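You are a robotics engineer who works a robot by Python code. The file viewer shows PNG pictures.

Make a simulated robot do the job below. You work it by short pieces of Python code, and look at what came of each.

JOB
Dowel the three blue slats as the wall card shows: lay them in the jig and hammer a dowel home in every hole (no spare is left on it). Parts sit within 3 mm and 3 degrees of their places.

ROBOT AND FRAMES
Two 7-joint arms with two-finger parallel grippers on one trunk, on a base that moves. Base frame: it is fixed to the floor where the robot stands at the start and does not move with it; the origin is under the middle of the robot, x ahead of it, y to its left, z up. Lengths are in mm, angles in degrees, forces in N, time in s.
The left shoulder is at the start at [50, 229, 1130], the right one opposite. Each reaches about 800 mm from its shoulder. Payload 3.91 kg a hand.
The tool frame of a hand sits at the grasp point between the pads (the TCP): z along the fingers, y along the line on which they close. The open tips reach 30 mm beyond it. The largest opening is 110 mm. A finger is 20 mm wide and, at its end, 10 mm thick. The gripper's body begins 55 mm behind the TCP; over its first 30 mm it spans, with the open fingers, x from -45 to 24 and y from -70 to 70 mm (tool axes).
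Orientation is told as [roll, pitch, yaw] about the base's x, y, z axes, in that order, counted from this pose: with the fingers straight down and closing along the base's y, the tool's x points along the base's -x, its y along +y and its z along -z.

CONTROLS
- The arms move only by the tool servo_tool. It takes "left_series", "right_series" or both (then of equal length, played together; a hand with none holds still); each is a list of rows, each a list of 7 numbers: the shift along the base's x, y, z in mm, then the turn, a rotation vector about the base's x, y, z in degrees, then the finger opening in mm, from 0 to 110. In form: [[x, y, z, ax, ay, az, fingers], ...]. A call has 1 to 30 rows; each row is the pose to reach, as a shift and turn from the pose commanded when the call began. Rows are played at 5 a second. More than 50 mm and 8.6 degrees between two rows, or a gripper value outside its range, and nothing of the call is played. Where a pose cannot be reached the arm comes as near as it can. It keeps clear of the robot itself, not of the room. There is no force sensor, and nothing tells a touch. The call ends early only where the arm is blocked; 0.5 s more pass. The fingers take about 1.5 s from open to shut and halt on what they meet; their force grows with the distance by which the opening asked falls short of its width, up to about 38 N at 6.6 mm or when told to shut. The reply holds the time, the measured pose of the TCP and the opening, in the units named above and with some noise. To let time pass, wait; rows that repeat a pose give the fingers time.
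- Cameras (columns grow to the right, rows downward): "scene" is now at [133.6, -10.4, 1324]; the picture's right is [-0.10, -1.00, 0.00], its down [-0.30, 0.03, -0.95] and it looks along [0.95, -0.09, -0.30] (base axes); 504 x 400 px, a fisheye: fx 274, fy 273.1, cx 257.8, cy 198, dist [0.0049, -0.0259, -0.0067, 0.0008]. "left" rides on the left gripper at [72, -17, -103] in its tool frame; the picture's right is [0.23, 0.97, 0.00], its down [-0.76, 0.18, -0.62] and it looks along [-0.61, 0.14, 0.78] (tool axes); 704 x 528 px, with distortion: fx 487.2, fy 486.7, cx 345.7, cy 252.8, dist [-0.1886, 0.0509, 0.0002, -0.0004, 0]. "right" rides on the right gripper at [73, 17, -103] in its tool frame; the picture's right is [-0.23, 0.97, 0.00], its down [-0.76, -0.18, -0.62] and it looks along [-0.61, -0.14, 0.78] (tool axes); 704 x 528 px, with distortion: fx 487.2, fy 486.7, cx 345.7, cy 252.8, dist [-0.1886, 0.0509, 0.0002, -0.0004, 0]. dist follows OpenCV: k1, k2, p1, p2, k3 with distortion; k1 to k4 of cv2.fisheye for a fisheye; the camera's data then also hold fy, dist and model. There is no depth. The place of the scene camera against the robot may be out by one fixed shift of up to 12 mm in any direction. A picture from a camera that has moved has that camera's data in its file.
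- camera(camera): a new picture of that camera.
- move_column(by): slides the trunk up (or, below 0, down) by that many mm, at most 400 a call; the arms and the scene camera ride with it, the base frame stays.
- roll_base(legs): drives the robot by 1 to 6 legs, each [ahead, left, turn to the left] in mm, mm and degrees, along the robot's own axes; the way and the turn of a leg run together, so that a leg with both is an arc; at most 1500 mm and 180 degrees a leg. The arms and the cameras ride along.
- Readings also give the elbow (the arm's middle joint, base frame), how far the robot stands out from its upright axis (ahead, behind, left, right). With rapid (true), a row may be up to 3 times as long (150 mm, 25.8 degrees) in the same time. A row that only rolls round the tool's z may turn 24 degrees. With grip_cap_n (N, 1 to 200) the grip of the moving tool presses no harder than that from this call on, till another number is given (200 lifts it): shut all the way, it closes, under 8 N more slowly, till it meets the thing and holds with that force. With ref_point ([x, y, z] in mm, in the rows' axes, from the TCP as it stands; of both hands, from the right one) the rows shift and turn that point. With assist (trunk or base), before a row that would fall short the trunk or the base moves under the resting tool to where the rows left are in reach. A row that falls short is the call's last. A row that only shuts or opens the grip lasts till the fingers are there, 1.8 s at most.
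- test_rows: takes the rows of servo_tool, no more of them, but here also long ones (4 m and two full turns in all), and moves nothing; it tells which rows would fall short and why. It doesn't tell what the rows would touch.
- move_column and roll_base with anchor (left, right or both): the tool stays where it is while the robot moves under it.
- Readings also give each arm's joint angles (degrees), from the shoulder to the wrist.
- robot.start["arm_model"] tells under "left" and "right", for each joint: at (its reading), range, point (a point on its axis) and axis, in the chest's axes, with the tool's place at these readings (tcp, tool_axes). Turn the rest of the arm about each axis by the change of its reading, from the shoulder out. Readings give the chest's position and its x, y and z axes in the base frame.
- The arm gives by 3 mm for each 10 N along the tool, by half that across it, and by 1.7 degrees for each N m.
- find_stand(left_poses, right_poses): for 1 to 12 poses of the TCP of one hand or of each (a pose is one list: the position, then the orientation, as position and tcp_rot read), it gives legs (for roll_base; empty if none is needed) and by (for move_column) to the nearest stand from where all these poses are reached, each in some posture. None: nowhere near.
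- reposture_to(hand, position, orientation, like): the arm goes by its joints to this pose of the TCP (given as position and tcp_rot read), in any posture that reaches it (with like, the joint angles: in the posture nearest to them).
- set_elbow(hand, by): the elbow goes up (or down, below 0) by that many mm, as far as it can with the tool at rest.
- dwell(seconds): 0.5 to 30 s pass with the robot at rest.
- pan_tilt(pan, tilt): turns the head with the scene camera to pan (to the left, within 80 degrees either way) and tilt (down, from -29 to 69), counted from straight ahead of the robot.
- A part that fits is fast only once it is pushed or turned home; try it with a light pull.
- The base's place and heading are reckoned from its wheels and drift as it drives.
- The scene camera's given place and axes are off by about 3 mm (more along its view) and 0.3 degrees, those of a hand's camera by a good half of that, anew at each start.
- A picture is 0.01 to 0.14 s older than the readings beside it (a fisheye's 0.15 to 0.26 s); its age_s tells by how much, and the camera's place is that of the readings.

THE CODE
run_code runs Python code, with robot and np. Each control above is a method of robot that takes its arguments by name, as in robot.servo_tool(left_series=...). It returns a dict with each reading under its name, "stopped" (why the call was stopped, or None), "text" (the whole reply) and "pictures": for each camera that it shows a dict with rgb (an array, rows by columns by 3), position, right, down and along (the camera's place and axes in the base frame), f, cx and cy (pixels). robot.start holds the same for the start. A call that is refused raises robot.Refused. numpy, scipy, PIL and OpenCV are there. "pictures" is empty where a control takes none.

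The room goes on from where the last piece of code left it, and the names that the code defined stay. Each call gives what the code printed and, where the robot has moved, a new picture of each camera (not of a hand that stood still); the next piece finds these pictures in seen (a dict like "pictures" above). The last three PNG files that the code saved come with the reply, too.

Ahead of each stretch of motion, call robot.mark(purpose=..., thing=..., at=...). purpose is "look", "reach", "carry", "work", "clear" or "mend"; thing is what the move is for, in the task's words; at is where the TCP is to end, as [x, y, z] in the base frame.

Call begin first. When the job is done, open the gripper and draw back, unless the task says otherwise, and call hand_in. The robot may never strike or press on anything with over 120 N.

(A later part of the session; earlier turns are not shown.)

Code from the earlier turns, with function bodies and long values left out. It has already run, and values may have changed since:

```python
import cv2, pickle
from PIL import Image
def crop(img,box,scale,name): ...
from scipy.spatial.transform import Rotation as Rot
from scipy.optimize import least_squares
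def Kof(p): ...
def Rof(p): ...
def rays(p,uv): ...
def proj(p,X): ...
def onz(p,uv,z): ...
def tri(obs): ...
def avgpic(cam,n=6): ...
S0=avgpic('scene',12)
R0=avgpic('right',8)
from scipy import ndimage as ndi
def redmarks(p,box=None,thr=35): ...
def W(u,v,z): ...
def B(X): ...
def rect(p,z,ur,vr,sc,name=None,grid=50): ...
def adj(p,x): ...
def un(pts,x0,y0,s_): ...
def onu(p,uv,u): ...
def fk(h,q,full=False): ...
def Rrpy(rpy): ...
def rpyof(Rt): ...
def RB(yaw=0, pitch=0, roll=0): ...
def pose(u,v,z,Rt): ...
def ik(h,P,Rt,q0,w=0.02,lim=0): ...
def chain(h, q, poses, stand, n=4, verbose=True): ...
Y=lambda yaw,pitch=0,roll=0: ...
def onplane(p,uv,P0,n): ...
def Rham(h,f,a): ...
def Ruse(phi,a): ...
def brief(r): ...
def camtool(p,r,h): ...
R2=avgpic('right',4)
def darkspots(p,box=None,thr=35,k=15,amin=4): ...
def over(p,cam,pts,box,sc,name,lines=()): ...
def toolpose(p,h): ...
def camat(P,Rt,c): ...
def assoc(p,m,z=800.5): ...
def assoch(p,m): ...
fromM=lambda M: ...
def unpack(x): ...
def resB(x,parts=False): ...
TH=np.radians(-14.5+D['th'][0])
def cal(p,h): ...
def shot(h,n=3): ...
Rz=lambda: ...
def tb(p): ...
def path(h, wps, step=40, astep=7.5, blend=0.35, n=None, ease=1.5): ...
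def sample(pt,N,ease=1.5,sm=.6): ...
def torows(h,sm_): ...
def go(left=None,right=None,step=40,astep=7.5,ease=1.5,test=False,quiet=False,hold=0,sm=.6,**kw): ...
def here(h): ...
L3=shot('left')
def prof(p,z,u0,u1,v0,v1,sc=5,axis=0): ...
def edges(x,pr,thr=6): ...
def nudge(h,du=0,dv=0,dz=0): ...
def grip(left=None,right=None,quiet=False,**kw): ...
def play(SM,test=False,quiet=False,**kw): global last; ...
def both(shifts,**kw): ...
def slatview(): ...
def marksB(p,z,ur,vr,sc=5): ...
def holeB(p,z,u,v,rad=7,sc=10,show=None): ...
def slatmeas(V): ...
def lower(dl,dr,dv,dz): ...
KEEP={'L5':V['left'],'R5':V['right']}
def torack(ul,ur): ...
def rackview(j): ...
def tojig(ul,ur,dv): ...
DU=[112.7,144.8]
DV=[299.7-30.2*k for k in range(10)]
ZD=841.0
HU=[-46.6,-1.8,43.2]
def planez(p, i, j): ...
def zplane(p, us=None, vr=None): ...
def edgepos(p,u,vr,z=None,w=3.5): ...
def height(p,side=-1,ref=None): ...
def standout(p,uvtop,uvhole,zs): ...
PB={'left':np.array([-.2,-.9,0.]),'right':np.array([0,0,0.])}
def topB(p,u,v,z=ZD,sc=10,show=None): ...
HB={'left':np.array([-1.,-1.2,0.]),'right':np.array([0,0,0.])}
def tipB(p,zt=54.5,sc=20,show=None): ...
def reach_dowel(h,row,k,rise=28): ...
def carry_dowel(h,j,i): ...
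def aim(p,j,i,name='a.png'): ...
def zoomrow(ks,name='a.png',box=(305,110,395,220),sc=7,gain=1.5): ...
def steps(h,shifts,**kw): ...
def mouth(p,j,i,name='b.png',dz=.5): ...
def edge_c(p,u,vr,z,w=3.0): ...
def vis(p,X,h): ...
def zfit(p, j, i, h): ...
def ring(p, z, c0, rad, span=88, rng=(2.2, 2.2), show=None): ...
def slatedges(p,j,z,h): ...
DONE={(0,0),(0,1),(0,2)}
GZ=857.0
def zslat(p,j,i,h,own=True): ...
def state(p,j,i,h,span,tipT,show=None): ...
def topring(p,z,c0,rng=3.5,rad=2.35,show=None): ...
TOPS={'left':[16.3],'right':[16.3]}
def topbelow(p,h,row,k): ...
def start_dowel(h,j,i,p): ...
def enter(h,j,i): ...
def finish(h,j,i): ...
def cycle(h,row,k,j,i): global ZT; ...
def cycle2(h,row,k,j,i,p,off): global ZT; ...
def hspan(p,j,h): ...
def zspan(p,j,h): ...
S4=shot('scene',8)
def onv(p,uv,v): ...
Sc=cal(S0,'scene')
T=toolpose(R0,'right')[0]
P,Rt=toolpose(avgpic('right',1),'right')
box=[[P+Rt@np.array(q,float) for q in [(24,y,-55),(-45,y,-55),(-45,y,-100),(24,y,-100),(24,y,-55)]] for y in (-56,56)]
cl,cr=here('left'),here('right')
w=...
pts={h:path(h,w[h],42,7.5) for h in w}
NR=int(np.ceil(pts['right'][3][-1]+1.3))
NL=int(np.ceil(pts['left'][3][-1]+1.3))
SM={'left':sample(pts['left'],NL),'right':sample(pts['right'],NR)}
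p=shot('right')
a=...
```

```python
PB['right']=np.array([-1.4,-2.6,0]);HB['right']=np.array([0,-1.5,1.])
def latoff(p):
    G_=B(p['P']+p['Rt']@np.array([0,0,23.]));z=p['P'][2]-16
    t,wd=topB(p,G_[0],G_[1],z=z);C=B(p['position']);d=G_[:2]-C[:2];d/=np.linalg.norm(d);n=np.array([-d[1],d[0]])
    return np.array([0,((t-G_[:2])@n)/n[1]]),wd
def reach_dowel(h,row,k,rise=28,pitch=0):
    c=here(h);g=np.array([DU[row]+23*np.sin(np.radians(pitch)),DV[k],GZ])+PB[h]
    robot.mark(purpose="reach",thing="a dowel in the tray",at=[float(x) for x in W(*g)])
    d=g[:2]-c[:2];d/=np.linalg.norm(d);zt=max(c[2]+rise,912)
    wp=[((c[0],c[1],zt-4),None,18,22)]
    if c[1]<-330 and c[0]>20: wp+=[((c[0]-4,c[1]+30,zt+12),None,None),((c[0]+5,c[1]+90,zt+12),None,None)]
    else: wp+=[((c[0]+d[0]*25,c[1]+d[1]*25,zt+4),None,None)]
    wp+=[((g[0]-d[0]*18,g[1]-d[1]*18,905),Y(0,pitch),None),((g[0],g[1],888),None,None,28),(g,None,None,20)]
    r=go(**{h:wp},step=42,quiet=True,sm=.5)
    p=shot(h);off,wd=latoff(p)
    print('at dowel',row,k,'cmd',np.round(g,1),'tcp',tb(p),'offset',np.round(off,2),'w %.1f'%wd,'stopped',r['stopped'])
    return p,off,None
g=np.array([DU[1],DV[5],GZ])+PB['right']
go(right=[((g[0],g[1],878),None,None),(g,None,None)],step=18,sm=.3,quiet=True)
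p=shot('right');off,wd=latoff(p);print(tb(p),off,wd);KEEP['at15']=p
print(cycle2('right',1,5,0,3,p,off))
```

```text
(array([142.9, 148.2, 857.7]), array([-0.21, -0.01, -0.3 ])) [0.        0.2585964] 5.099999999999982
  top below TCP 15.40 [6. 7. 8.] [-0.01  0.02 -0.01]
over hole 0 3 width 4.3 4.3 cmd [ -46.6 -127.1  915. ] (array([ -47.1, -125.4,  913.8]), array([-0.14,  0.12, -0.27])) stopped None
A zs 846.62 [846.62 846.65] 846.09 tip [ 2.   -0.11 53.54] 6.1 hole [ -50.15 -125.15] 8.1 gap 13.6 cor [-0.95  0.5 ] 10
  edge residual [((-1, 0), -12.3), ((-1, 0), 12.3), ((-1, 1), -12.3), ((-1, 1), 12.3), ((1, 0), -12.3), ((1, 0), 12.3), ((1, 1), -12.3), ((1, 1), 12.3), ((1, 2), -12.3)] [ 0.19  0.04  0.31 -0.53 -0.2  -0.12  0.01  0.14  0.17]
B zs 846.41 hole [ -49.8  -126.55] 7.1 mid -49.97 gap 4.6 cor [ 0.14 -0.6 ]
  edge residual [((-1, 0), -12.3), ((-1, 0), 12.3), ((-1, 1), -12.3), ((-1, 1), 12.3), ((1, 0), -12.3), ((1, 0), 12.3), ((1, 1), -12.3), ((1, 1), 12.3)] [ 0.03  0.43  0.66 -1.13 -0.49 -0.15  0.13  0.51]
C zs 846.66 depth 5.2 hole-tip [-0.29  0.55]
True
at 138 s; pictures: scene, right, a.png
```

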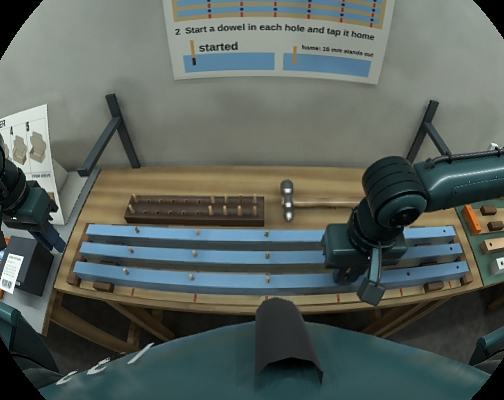

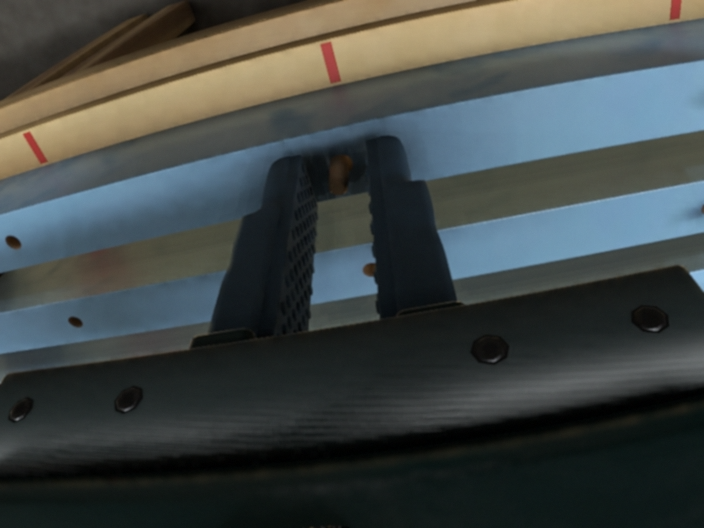

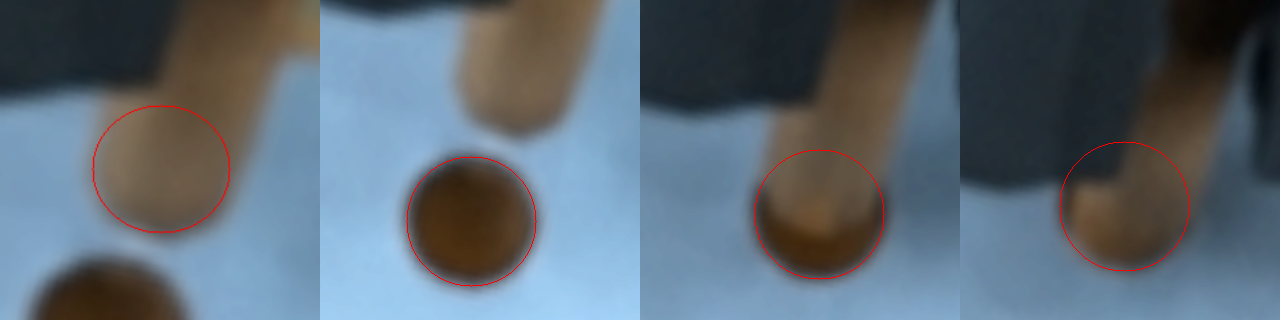

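```python
HUL=list(HU);HU=[-49.2,-4.4,40.8];PB['right']=np.array([-2.2,-2.3,0]);HB['right']=np.array([1.,-1.2,1.5])
ok=cycle('right',1,6,0,4);print(ok)
if ok: print(cycle('right',1,7,0,5))
```

```text
at dowel 1 6 cmd [142.6 116.2 857. ] tcp (array([141.2, 118. , 856.1]), array([-0.22,  0.15, -0.21])) offset [ 0.   -0.26] w 5.3 stopped None
  top below TCP 14.02 [6. 7. 8.] [ 0.01 -0.02  0.01]
over hole 0 4 width 4.2 4.2 cmd [ -48.2 -258.2  914.3] (array([ -48.5, -256.2,  912. ]), array([-0.14,  0.06, -0.18])) stopped None
A zs 846.24 [846.13 846.32] 846.7 tip [-0.5 -0.2 52.3] 7.5 hole [ -49.7  -257.05] 8.7 gap 13.4 cor [-1.62 -0.5 ] 10
  edge residual [((-1, 0), -12.3), ((-1, 0), 12.3), ((-1, 1), -12.3), ((-1, 1), 12.3), ((1, 0), -12.3), ((1, 0), 12.3), ((1, 1), -12.3), ((1, 1), 12.3)] [ 0.08  0.84  1.44 -2.35 -1.01 -0.29  0.28  1.03]
B zs 847.05 hole [ -48.6 -257.3] 7.1 mid -48.68 gap 3.9 cor [1.15 0.73]
  edge residual [((-1, 0), -12.3), ((-1, 0), 12.3), ((-1, 1), -12.3), ((-1, 1), 12.3), ((1, 0), -12.3), ((1, 0), 12.3), ((1, 1), -12.3), ((1, 1), 12.3)] [ 0.06  0.63  1.11 -1.81 -0.78 -0.23  0.22  0.79]
C zs 848.38 depth 3.7 hole-tip [-0.81  0.6 ]
True
at dowel 1 7 cmd [142.6  86.  857. ] tcp (array([143.2,  86.9, 856.2]), array([-0.14,  0.19, -0.13])) offset [0.   0.52] w 5.4 stopped None
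  top below TCP 14.19 [6. 7. 8. 9.] [ 0.03 -0.01 -0.1   0.06]
over hole 0 5 width 4.4 4.4 cmd [ -48.2 -387.5  914.4] (array([ -49.7, -385.8,  914.4]), array([-0.17,  0.15, -0.1 ])) stopped None
A zs 846.63 [846.4] 847.55 tip [ 0.7  -0.2  52.37] 7.9 hole [ -50.7 -386. ] 8.5 gap 15.4 cor [-0.15  0.19] 5
B zs 846.82 hole [ -50.05 -387.15] 7.3 mid -50.21 gap 2.4 cor [-0.16 -0.54]
C zs 846.23 depth 5.0 hole-tip [0.07 0.47]
True
at 161 s; pictures: scene, right, a.png
```

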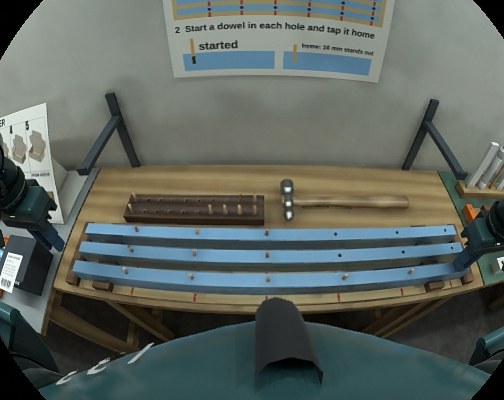

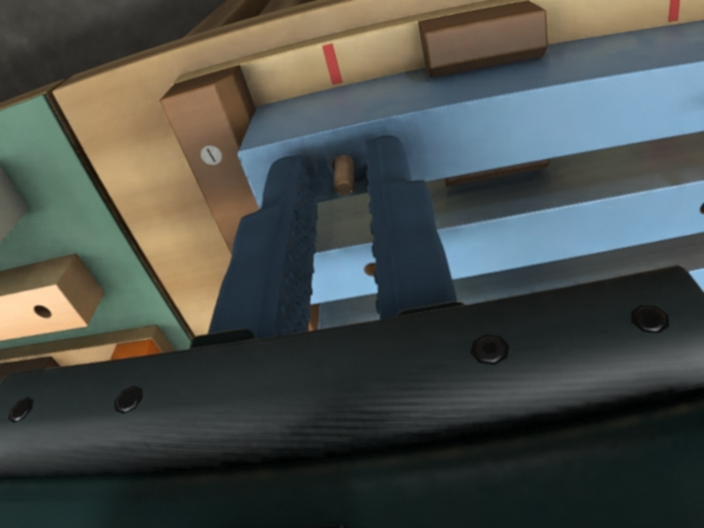

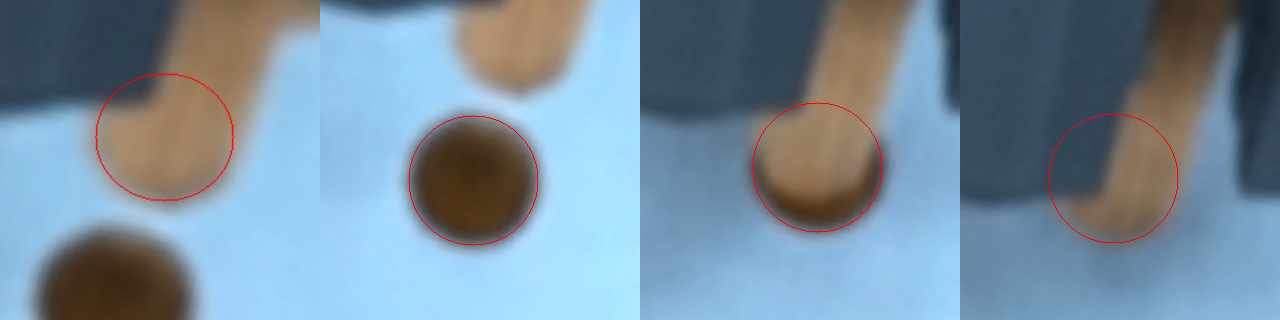

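```python
PB['right']=np.array([-2.2,-2.0,1.])
for a in ((1,8,1,5),(1,9,1,4),(0,6,1,3)):
    ok=cycle('right',*a);print(ok)
    if not ok: break
```

```text
at dowel 1 8 cmd [142.6  56.1 858. ] tcp (array([140.4,  57.6, 860. ]), array([-0.19,  0.13, -0.16])) offset [ 0. -0.] w 5.2 stopped None
  top below TCP 17.33 [6. 7. 8. 9.] [-0.05  0.12 -0.06  0.  ]
over hole 1 5 width 4.6 4.6 cmd [  -3.4 -387.5  917. ] (array([  -4.7, -388.2,  917.2]), array([-0.08,  0.26, -0.12])) stopped None
A zs 846.90 [846.87] 847.03 tip [-0.4   0.   54.99] 8.4 hole [  -4.85 -386.5 ] 8.4 gap 15.3 cor [-0.26  1.78] 4
B zs 847.48 hole [  -4.7 -385.3] 7.6 mid -4.84 gap 4.0 cor [ 0.07 -0.56]
C zs 845.94 depth 5.1 hole-tip [ 0.02 -0.02]
True
at dowel 1 9 cmd [142.6  25.9 858. ] tcp (array([140.8,  27. , 859.2]), array([-0.2 ,  0.31, -0.18])) offset [0.   0.47] w 5.3 stopped None
  top below TCP 16.15 [6. 7. 8. 9.] [-0.06 -0.    0.21 -0.14]
over hole 1 4 width 4.3 4.3 cmd [  -3.4 -258.2  916.1] (array([  -4.3, -257.2,  916.1]), array([-0.2 ,  0.19, -0.05])) stopped None
A zs 847.22 [847.19 847.25] 847.2 tip [-0.4  -0.1  54.05] 7.8 hole [  -3.9 -257.2] 8.5 gap 14.8 cor [0.2  0.29] 9
B zs 846.29 hole [  -4.2  -256.85] 7.5 mid -4.30 gap 3.4 cor [-0.16 -0.56]
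  edge residual [((-1, 0), 12.3), ((-1, 1), -12.3), ((-1, 1), 12.3), ((-1, 2), -12.3), ((-1, 2), 12.3), ((1, 1), -12.3), ((1, 1), 12.3), ((1, 2), -12.3), ((1, 2), 12.3)] [-0.06  0.03  0.13  0.28 -0.38 -0.12 -0.02  0.03  0.11]
C zs 846.66 depth 3.7 hole-tip [-0.57  0.64]
True
at dowel 0 6 cmd [110.5 116.5 858. ] tcp (array([109.4, 116.6, 857.3]), array([-0.19,  0.28, -0.08])) offset [ 0.   -0.05] w 5.3 stopped None
over hole 1 3 width 4.1 4.1 cmd [  -3.4 -126.8  915.6] (array([  -4.6, -126.4,  916.4]), array([-0.06,  0.29, -0.03])) stopped None
A zs 847.39 [847.73 847.36] 846.49 tip [-0.2  -0.1  53.59] 7.2 hole [  -4.35 -126.5 ] 7.2 gap 15.4 cor [0.31 0.01] 9
B zs 846.82 hole [  -5.3  -126.95] 6.6 mid -5.49 gap 4.2 cor [-0.52 -0.28]
  edge residual [((-1, 0), 12.3), ((-1, 1), -12.3), ((-1, 1), 12.3), ((-1, 2), -12.3), ((-1, 2), 12.3), ((1, 1), -12.3), ((1, 1), 12.3), ((1, 2), -12.3), ((1, 2), 12.3)] [-0.19  0.1   0.65  0.78 -1.35 -0.47 -0.13  0.12  0.48]
C zs 847.51 depth 5.9 hole-tip [-0.64 -0.15]
True
at 193 s; pictures: scene, right, a.png
```

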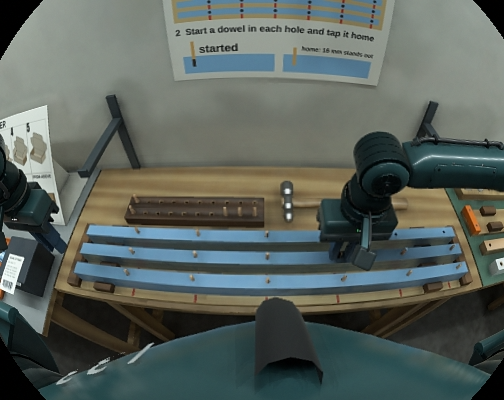

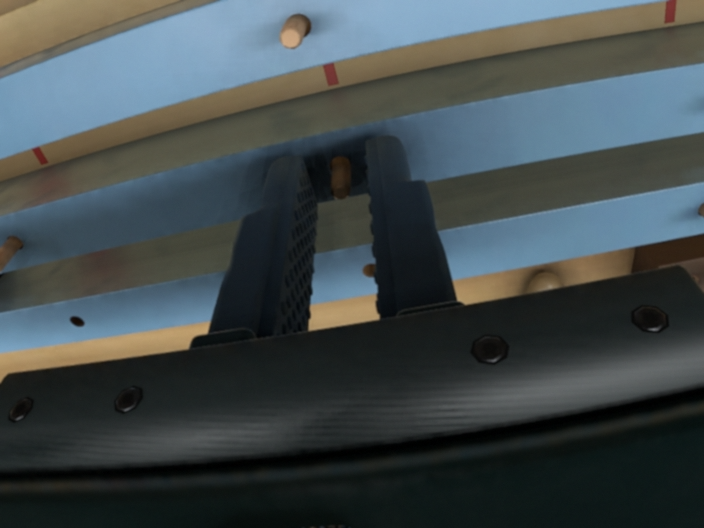

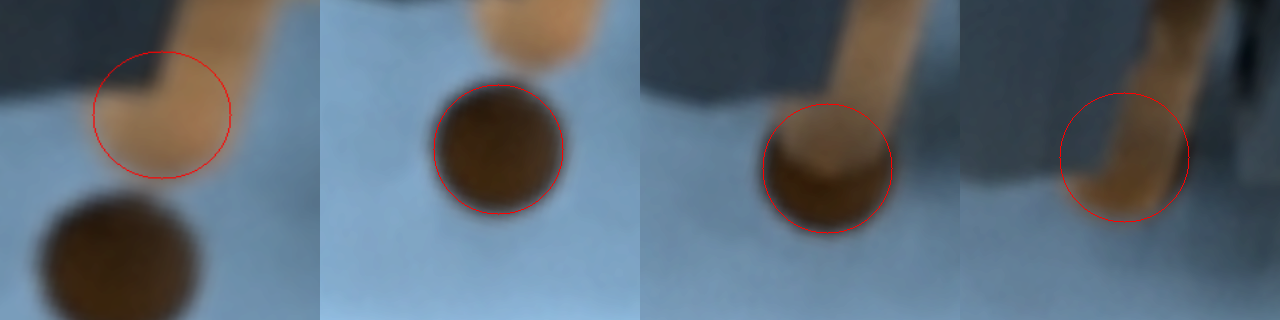

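```python
TOPS['right']=[16.1]
def tipB(p,zt=54.5,sc=20,show=None):
    T=B(p['P']+p['Rt']@np.array([0,0,23.]));T[2]=p['P'][2]-zt;C=B(p['position'])
    ur=(T[0]-8,T[0]+5);vr=(T[1]-6,T[1]+6)
    im=rect(p,T[2],ur,vr,sc,grid=0).astype(float);ims=ndi.gaussian_filter(im,(2,2,0))
    d=(T-C)[:2];d/=np.linalg.norm(d)
    def samp(P): return np.stack([ndi.map_coordinates(ims[...,k],[(ur[1]-P[...,0])*sc,(vr[1]-P[...,1])*sc],order=1,mode='nearest') for k in range(3)],-1)
    ang=np.radians(np.linspace(-75,75,31));dirs=-np.c_[d[0]*np.cos(ang)-d[1]*np.sin(ang),d[0]*np.sin(ang)+d[1]*np.cos(ang)]
    gu,gv=np.meshgrid(np.arange(-4,2.5,.1),np.arange(-1.5,1.51,.1),indexing='ij');Cc=np.stack([gu+T[0],gv+T[1]],-1)[:,:,None,:]
    a=samp(Cc+dirs*2.25);b=samp(Cc+dirs*2.95)
    s_=np.sqrt(np.clip(a[...,0]-.8*a[...,2]-b[...,0]+.8*b[...,2],0,None)).mean(-1)+.02*a[...,0].mean(-1)
    k=np.unravel_index(np.argmax(s_),s_.shape);c=Cc[k][0]
    if show is not None:
        o=np.clip(im*1.5,0,255).astype(np.uint8);cv2.circle(o,(int((vr[1]-c[1])*sc),int((ur[1]-c[0])*sc)),int(2.6*sc),(255,0,0),1);show.append(o)
    return np.r_[c,T[2]],s_[k],c-T[:2]
PB['right']=np.array([-1.8,-2.0,1.])
p,off,_=reach_dowel('right',0,7,pitch=-6);KEEP['at07']=p
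HB['right']=np.array([1.-2.4,-.6,2.5])
print(cycle2('right',0,7,2,5,p,off))
```

```text
at dowel 0 7 cmd [108.5  86.3 858. ] tcp (array([106.6,  87.4, 857.9]), array([ 0.09, -5.81,  0.17])) offset [ 0.   -0.56] w 5.3 stopped None
over hole 2 5 width 4.3 4.3 cmd [  39.4 -386.9  917.1] (array([  38.2, -385.8,  916.9]), array([ 0.08, -5.91,  0.21])) stopped None
A zs 846.82 [846.77] 847.02 tip [ 2.62 -0.34 54.13] 8.2 hole [  39.5  -385.35] 8.3 gap 16.0 cor [-1.65  0.71] 2
B zs 847.19 hole [  40.85 -385.25] 7.6 mid 40.65 gap 4.0 cor [0.37 0.47]
C zs 846.83 depth 5.4 hole-tip [-0.03  0.74]
True
at 204 s; pictures: scene, right, a.png
```

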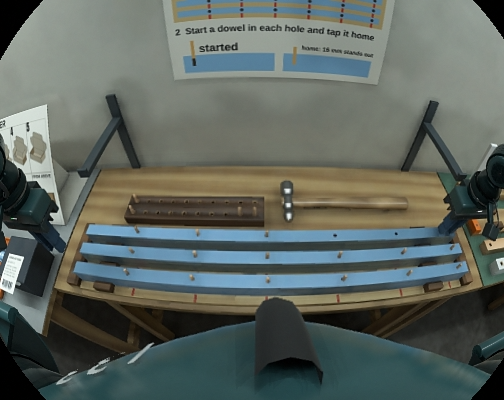

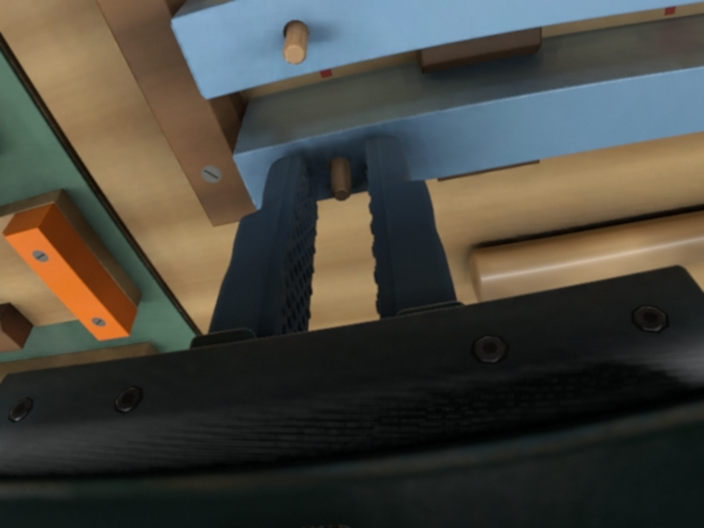

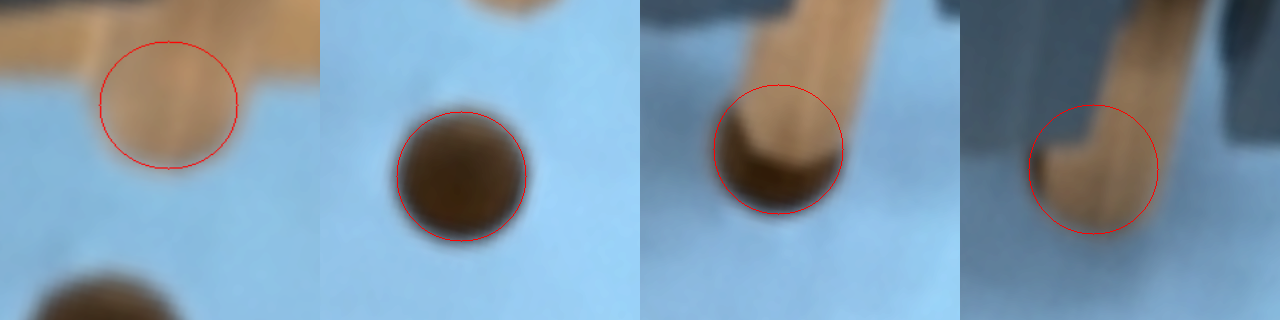

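```python
HB['right']=np.array([.6,-.4,1.5])
for a in ((0,8,2,4),(0,9,2,3)):
    ok=cycle('right',*a);print(ok)
    if not ok: break
print(sorted(DONE),len(DONE))
```

```text
at dowel 0 8 cmd [110.9  56.1 858. ] tcp (array([109.7,  59.1, 856.6]), array([-0.28, -0.03, -0.2 ])) offset [ 0.   -0.36] w 5.3 stopped None
over hole 2 4 width 4.6 4.6 cmd [  41.4 -257.4  916.1] (array([  39.8, -254.4,  916.4]), array([-0.17,  0.21, -0.1 ])) stopped None
A zs 846.45 [846.46] 846.27 tip [ 0.29 -0.31 54.1 ] 8.1 hole [  40.55 -254.65] 8.7 gap 15.8 cor [1.28 0.23] 5
B zs 846.12 hole [  40.   -255.35] 7.7 mid 39.86 gap 2.7 cor [-0.83  0.16]
C zs 846.25 depth 4.9 hole-tip [-0.95  0.56]
True
at dowel 0 9 cmd [110.9  25.9 858. ] tcp (array([109.8,  27.7, 857.7]), array([-0.1 ,  0.17, -0.04])) offset [ 0.   -0.46] w 5.3 stopped None
over hole 2 3 width 4.4 4.4 cmd [  41.4 -126.   916.1] (array([  40.6, -123.8,  914.2]), array([-0.09,  0.13,  0.02])) stopped None
A zs 845.26 [845.24] 845.56 tip [ 0.13 -0.25 54.1 ] 7.5 hole [  40.1 -124. ] 7.5 gap 14.8 cor [-0.27  0.17] 5
B zs 847.47 hole [  41.  -126.2] 6.5 mid 41.07 gap 3.6 cor [-0.37 -0.5 ]
C zs 847.62 depth 4.9 hole-tip [0.1  0.79]
True
[(0, 0), (0, 1), (0, 2), (0, 3), (0, 4), (0, 5), (1, 0), (1, 1), (1, 2), (1, 3), (1, 4), (1, 5), (2, 0), (2, 1), (2, 2), (2, 3), (2, 4), (2, 5)] 18
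at 224 s; pictures: scene, right, a.png
```

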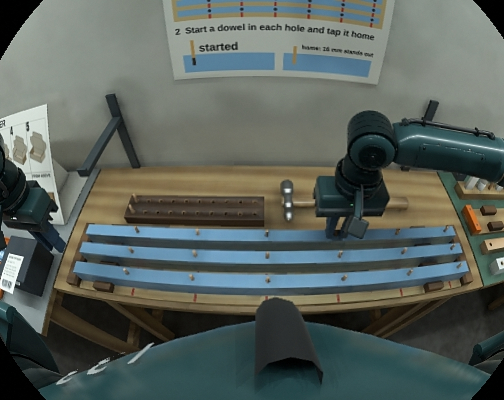

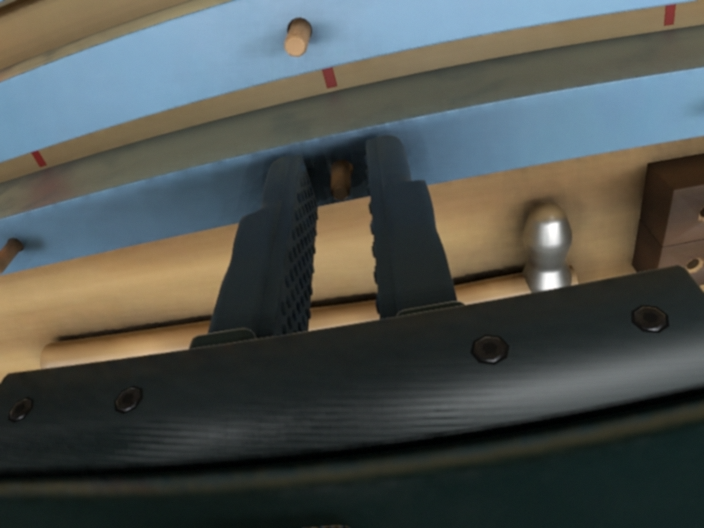

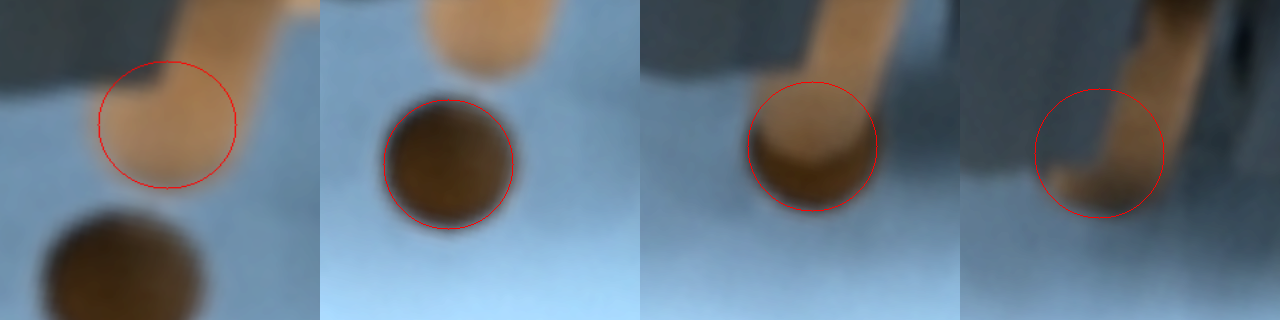

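```python
Image.fromarray(np.hstack([KEEP['at09']['rgb'],KEEP['at19']['rgb']])).save('a.png')
a=rect(KEEP['at19'],814,(80,230),(-130,10),5,grid=10);b=rect(KEEP['at09'],814,(80,230),(-130,10),5,grid=10)
Image.fromarray(np.hstack([a,b])).save('b.png')
a=rect(cal(R0,'right'),812,(80,230),(-360,0),4,grid=20);b=rect(KEEP['S4'],812,(80,230),(-360,0),4,grid=20)
Image.fromarray(np.vstack([a,b])).save('c.png')
print(B(KEEP['at19']['position']),B(KEEP['at09']['position']))
```

```text
[ 69.16314323  45.89873736 962.41774023] [ 37.77121185  46.19860816 960.82082616]
at 224 s; pictures: a.png, b.png, c.png
```

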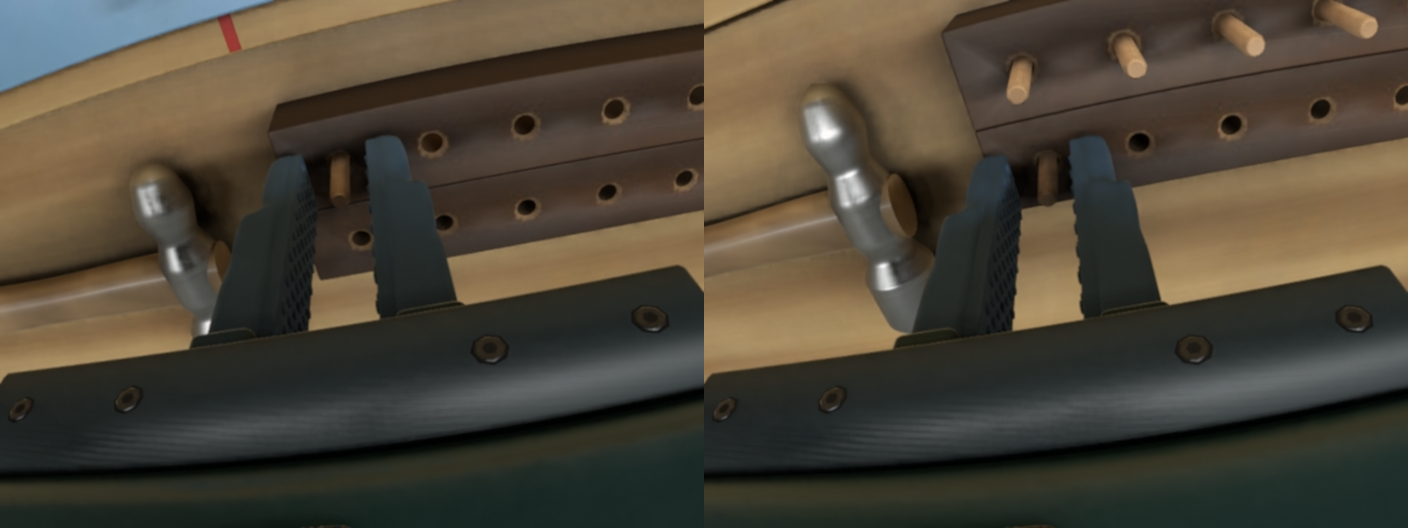

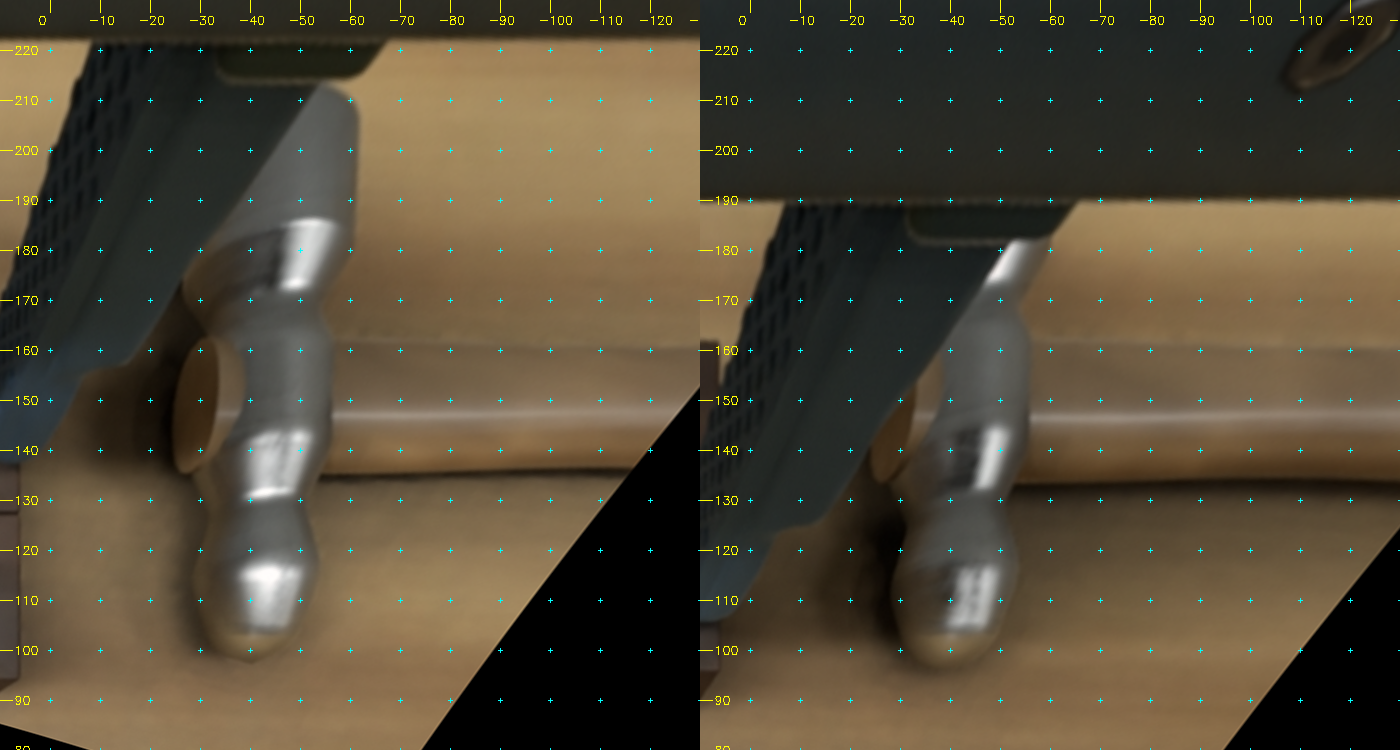

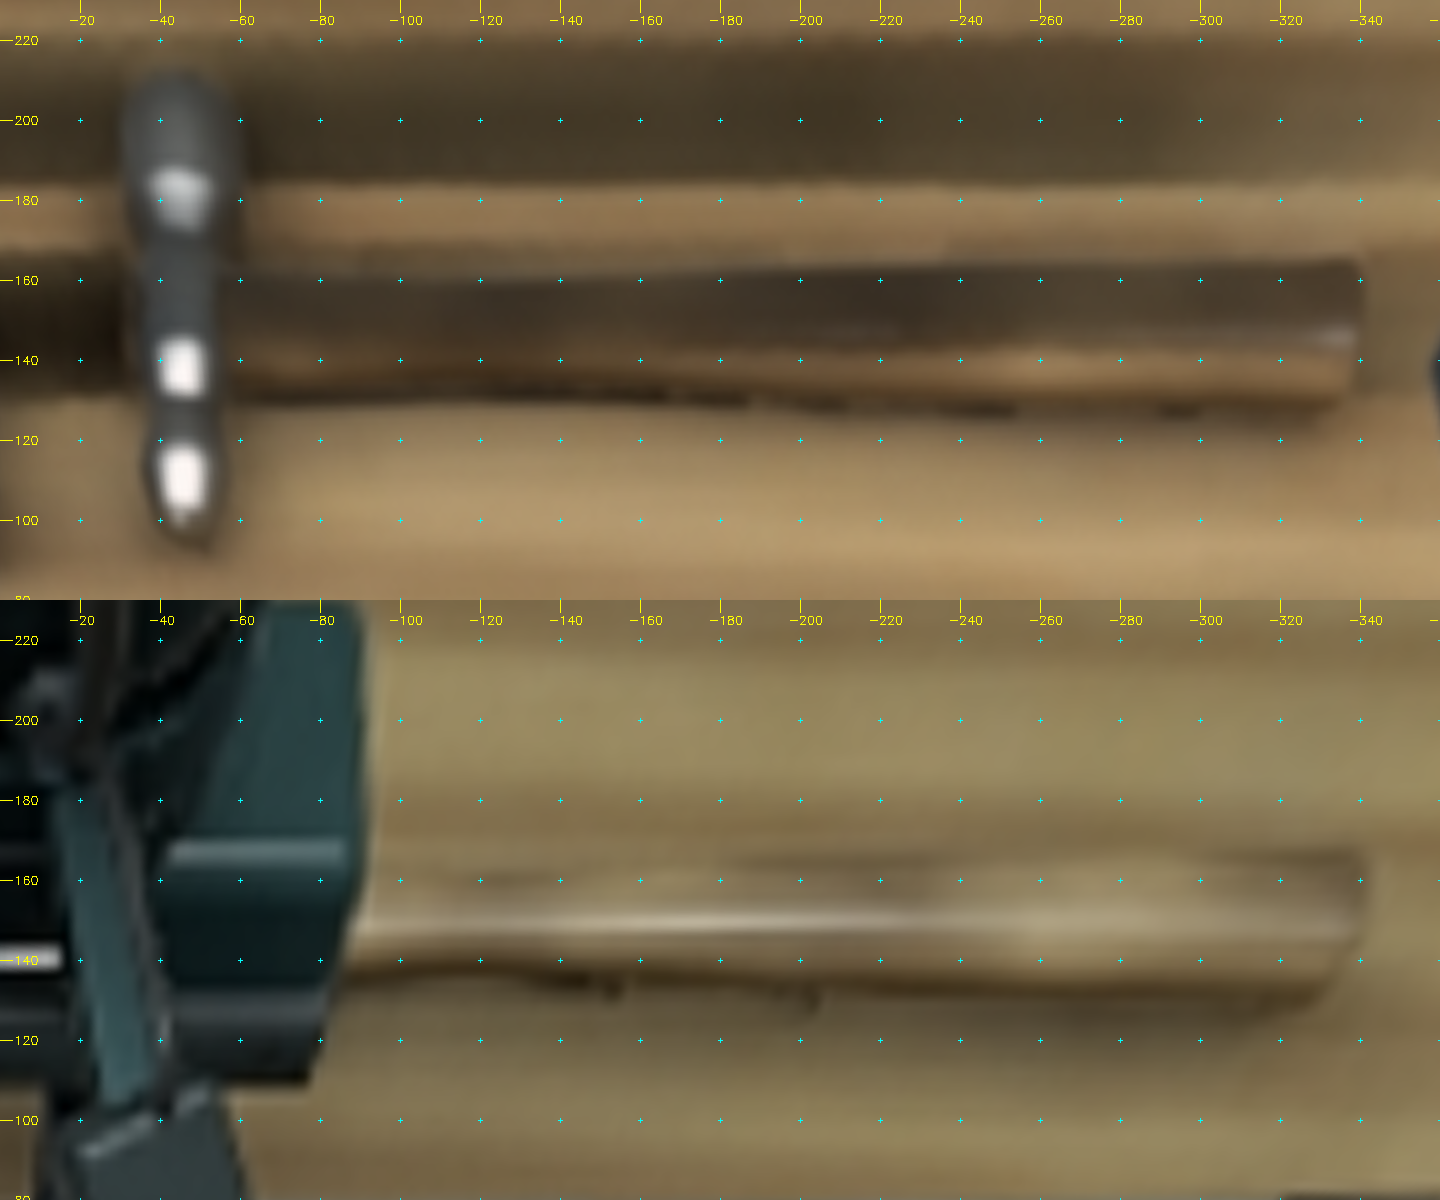

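```python
AH=30.;RP=Rham([0,1,0],[np.cos(.035),0,np.sin(.035)],AH);CONT=np.array([4.75,0,20.9])
HG=np.array([148.,-93.,813.])-RP@CONT;print(HG,rpyof(RP))
robot.mark(purpose="reach",thing="the hammer's handle",at=[float(x) for x in W(*HG)])
c=here('right');Rmid=Rot.from_rotvec(Rot.from_matrix(RP).as_rotvec()*0).as_matrix()
w=[((c[0],c[1],912),None,None,24),((125,-112,915),RP,42),(HG+[0,-4,42],None,None,25)]
go(right=w,test=True)
r=go(right=w)
p=shot('right');KEEP['Rham0']=p;print(tb(p),B(p['position']))
rect(p,813,(80,230),(-150,10),6,'a.png',grid=10)
```

```text
[147.28352372 -99.33637933 833.46239132] [ -2.31526634 -29.9797428   91.15739686]
17 every row is in reach
t 227.7 stopped None
  left [-50.8 369.3 955.4] [0.2 0.  0.2] w 18.3 q [126, 92, -122, 133, -88, 94, -139] elb [-289.  551. 1124.]
  right [ 148.3 -102.2  873.8] [ -2.3 -30.   90.8] w 42.5 q [78, 44, -89, 94, 100, -60, -46] elb [ -59. -416. 1078.]
  base [241.6, -28.1, -13.9] chest [236.9, -28.4, 1127.3]
(array([ 147. , -103.7,  873.5]), array([ -2.16, -29.96,  90.97])) [ 126.7877087  -217.75686471  925.93416753]
at 228 s; pictures: scene, right, a.png
```

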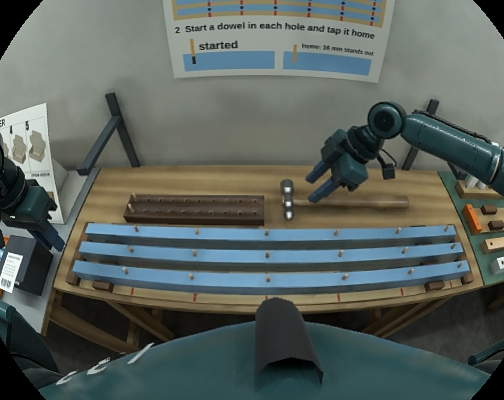

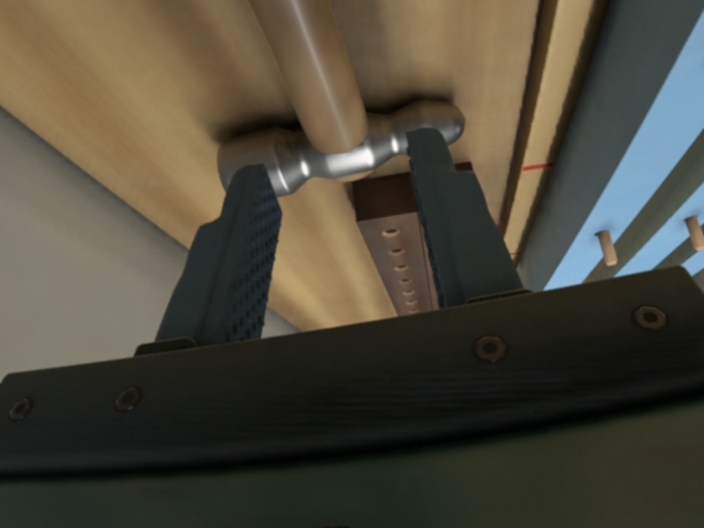

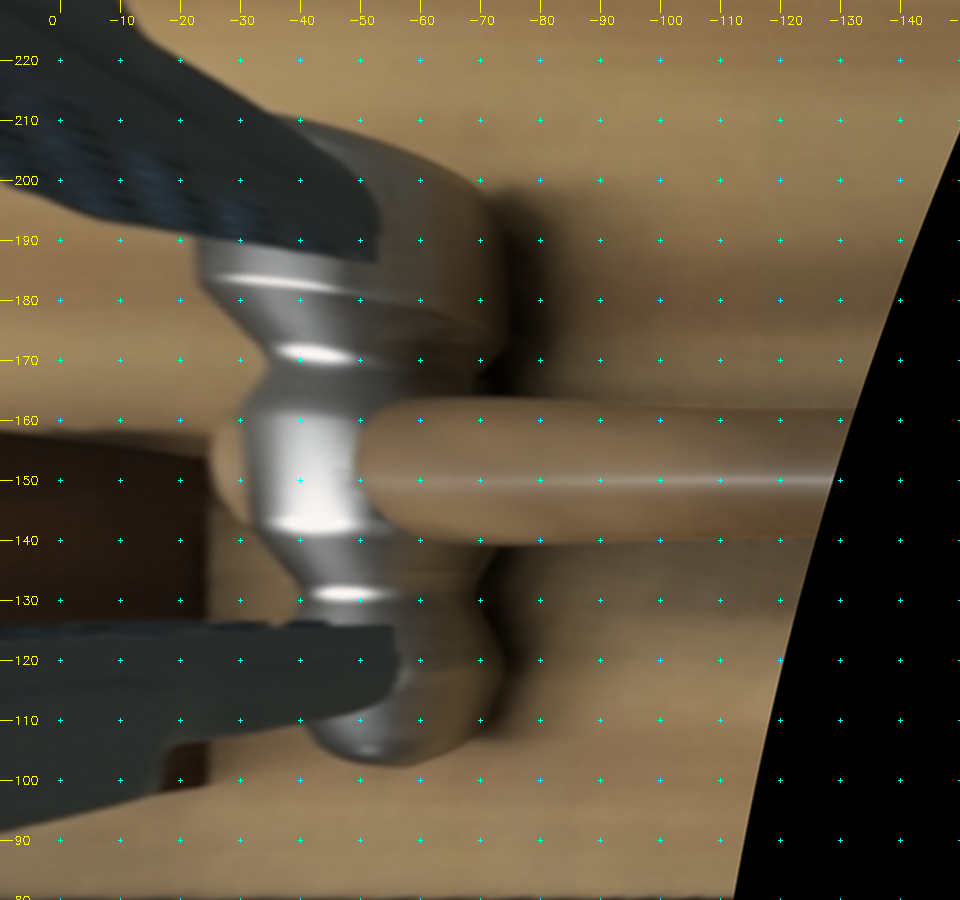

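```python
p=KEEP['Rham0'];q=KEEP['at09'];q2=KEEP['at19']
a=over(p,p,[],(205,85,485,235),5,None);b=over(q2,q2,[],(85,70,265,345),5,None)
Image.fromarray(a).save('a.png');Image.fromarray(b).save('b.png')
X,e=tri([(p,[471,162]),(q,[277,103])]);print(B(X),e)
X,e=tri([(p,[471,162]),(q2,[252,15])]);print(B(X),e)
```

```text
[ 93.99096691   7.84017164 794.53778725] [0.19, 0.19]
[ 93.77217684   7.98877391 794.44951578] [0.38, 0.38]
at 228 s; pictures: a.png, b.png
```

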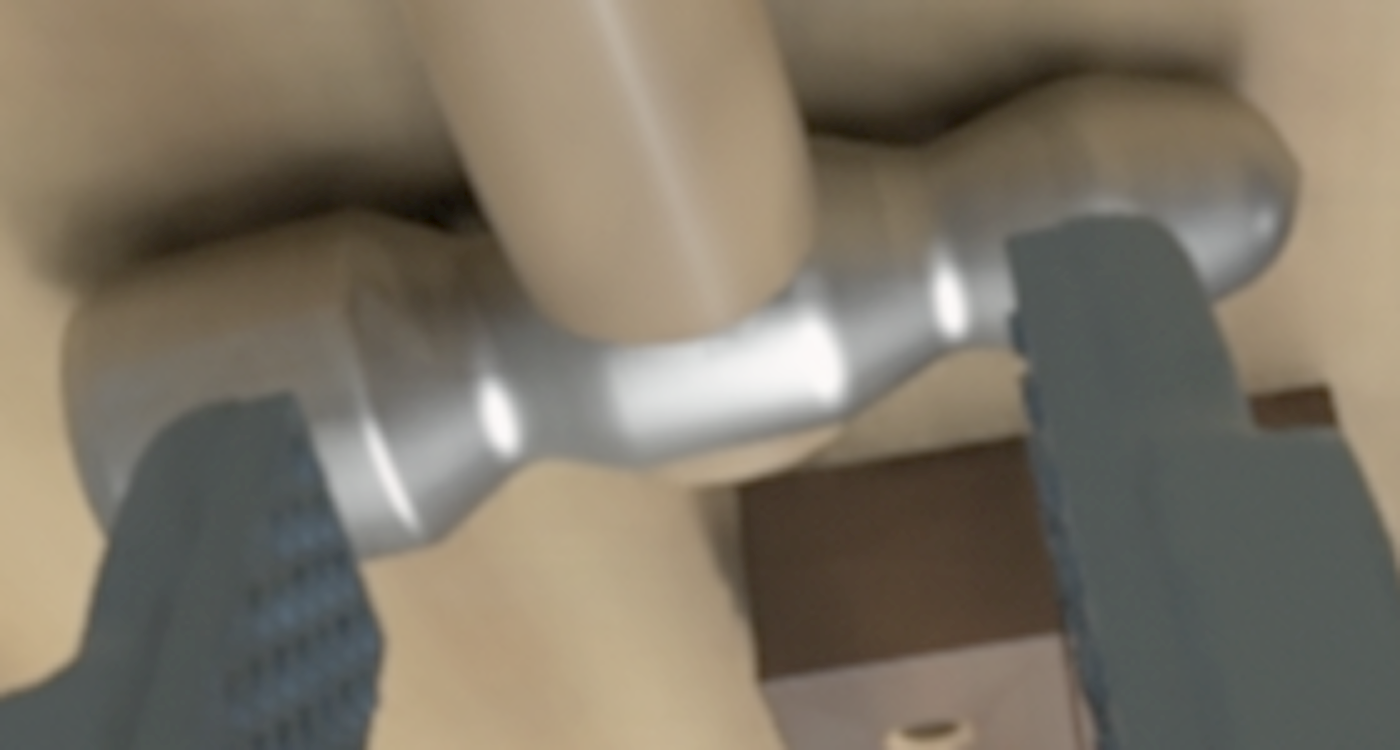

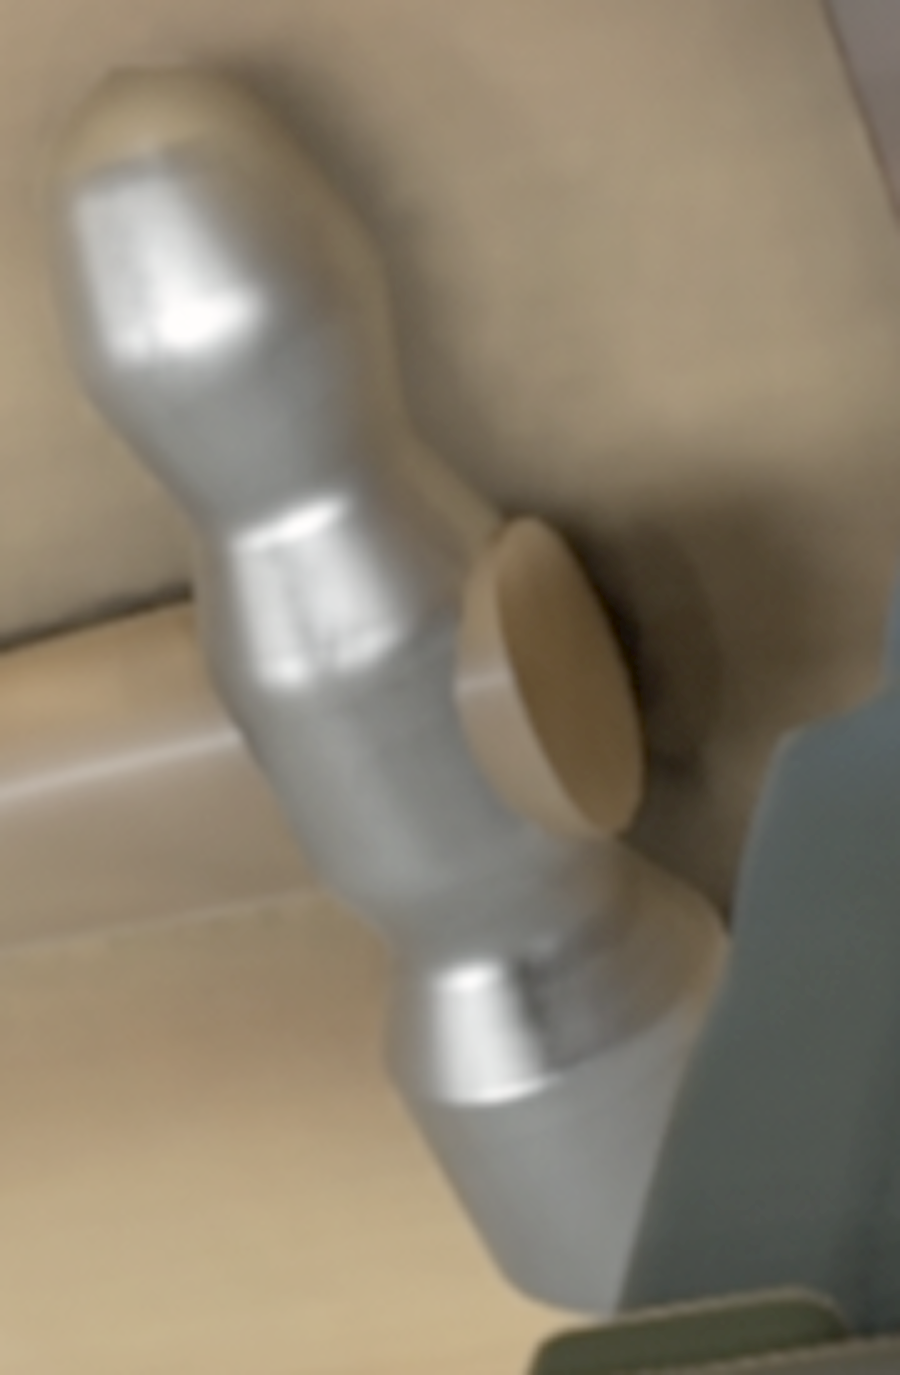

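```python
def circ(C,ax,s_,r_):
    ax=ax/np.linalg.norm(ax);a=np.cross(ax,[0,1,0.]);a/=np.linalg.norm(a);b=np.cross(ax,a);t=np.linspace(0,2*np.pi,73)[:,None]
    return C+ax*s_+r_*(np.cos(t)*a+np.sin(t)*b)
def toW(Bp): return W(Bp[:,0],Bp[:,1],Bp[:,2])
obs={0:[(p,un([(75,315),(62,385),(78,470),(105,535)],205,85,5)),(q2,un([(505,1275),(550,1305),(605,1313)],85,70,5))],
     1:[(p,un([(350,207),(347,310),(375,440),(430,541)],205,85,5)),(q2,un([(388,1060),(440,1100),(540,1088),(650,1030),(724,945)],85,70,5))],
     2:[(p,un([(1090,73),(1100,170)],205,85,5)),(q2,un([(80,385),(200,350),(385,265)],85,70,5))]}
def resH(x):
    C=np.array([152.2,x[0],x[1]]);ax=np.array([1,x[2],x[3]]);o=[]
    for k,(s_,r_) in enumerate(((x[4],x[5]),(x[6],x[7]),(x[8],x[9]))):
        for cam,uv in obs[k]:
            c=proj(cam,toW(circ(C,ax,s_,r_)));cc=np.concatenate([c[:-1]+(c[1:]-c[:-1])*t for t in np.linspace(0,1,8,endpoint=False)])
            o+=[np.min(np.linalg.norm(cc-u_,axis=1)) for u_ in uv]
    return np.r_[o,(x[5]-x[7]+.5)/1.,x[2]/.02]
f=least_squares(resH,[-44.6,808,0,.04,54,14,29,14.5,-35,11],diff_step=1e-3,x_scale=[1,1,.01,.01,1,1,1,1,1,1]);x=f.x;print(np.round(x,3),np.round(f.fun,1))
C=np.array([152.2,x[0],x[1]]);ax=np.array([1,x[2],x[3]]);L_=[toW(circ(C,ax,s_,r_)) for s_,r_ in ((x[4],x[5]),(x[6],x[7]),(x[8],x[9]),(-51,3))]
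over(p,p,[],(205,85,485,235),5,'a.png',lines=L_);over(q2,q2,[],(85,70,265,345),4,'b.png',lines=L_);
print(edges(*prof(p,807.5,130,175,-100,-88,sc=10),thr=.8))
```

```text
[-4.52020e+01  8.06679e+02 -5.00000e-03  7.00000e-02  5.17420e+01
  1.47070e+01  2.70960e+01  1.52170e+01 -3.50050e+01  1.37890e+01] [ 1.7  0.8  1.2  0.7  1.4  0.9  0.7  0.4  0.5  0.3  0.4  0.1  0.7  0.5
  0.3  0.2  1.6  1.8  0.6  0.8  0.2 -0.  -0.3]
[(164.1, 1), (162.7, 1), (151.8, 3), (150.5, 4), (142.1, 1), (140.5, 2)]
at 228 s; pictures: a.png, b.png
```

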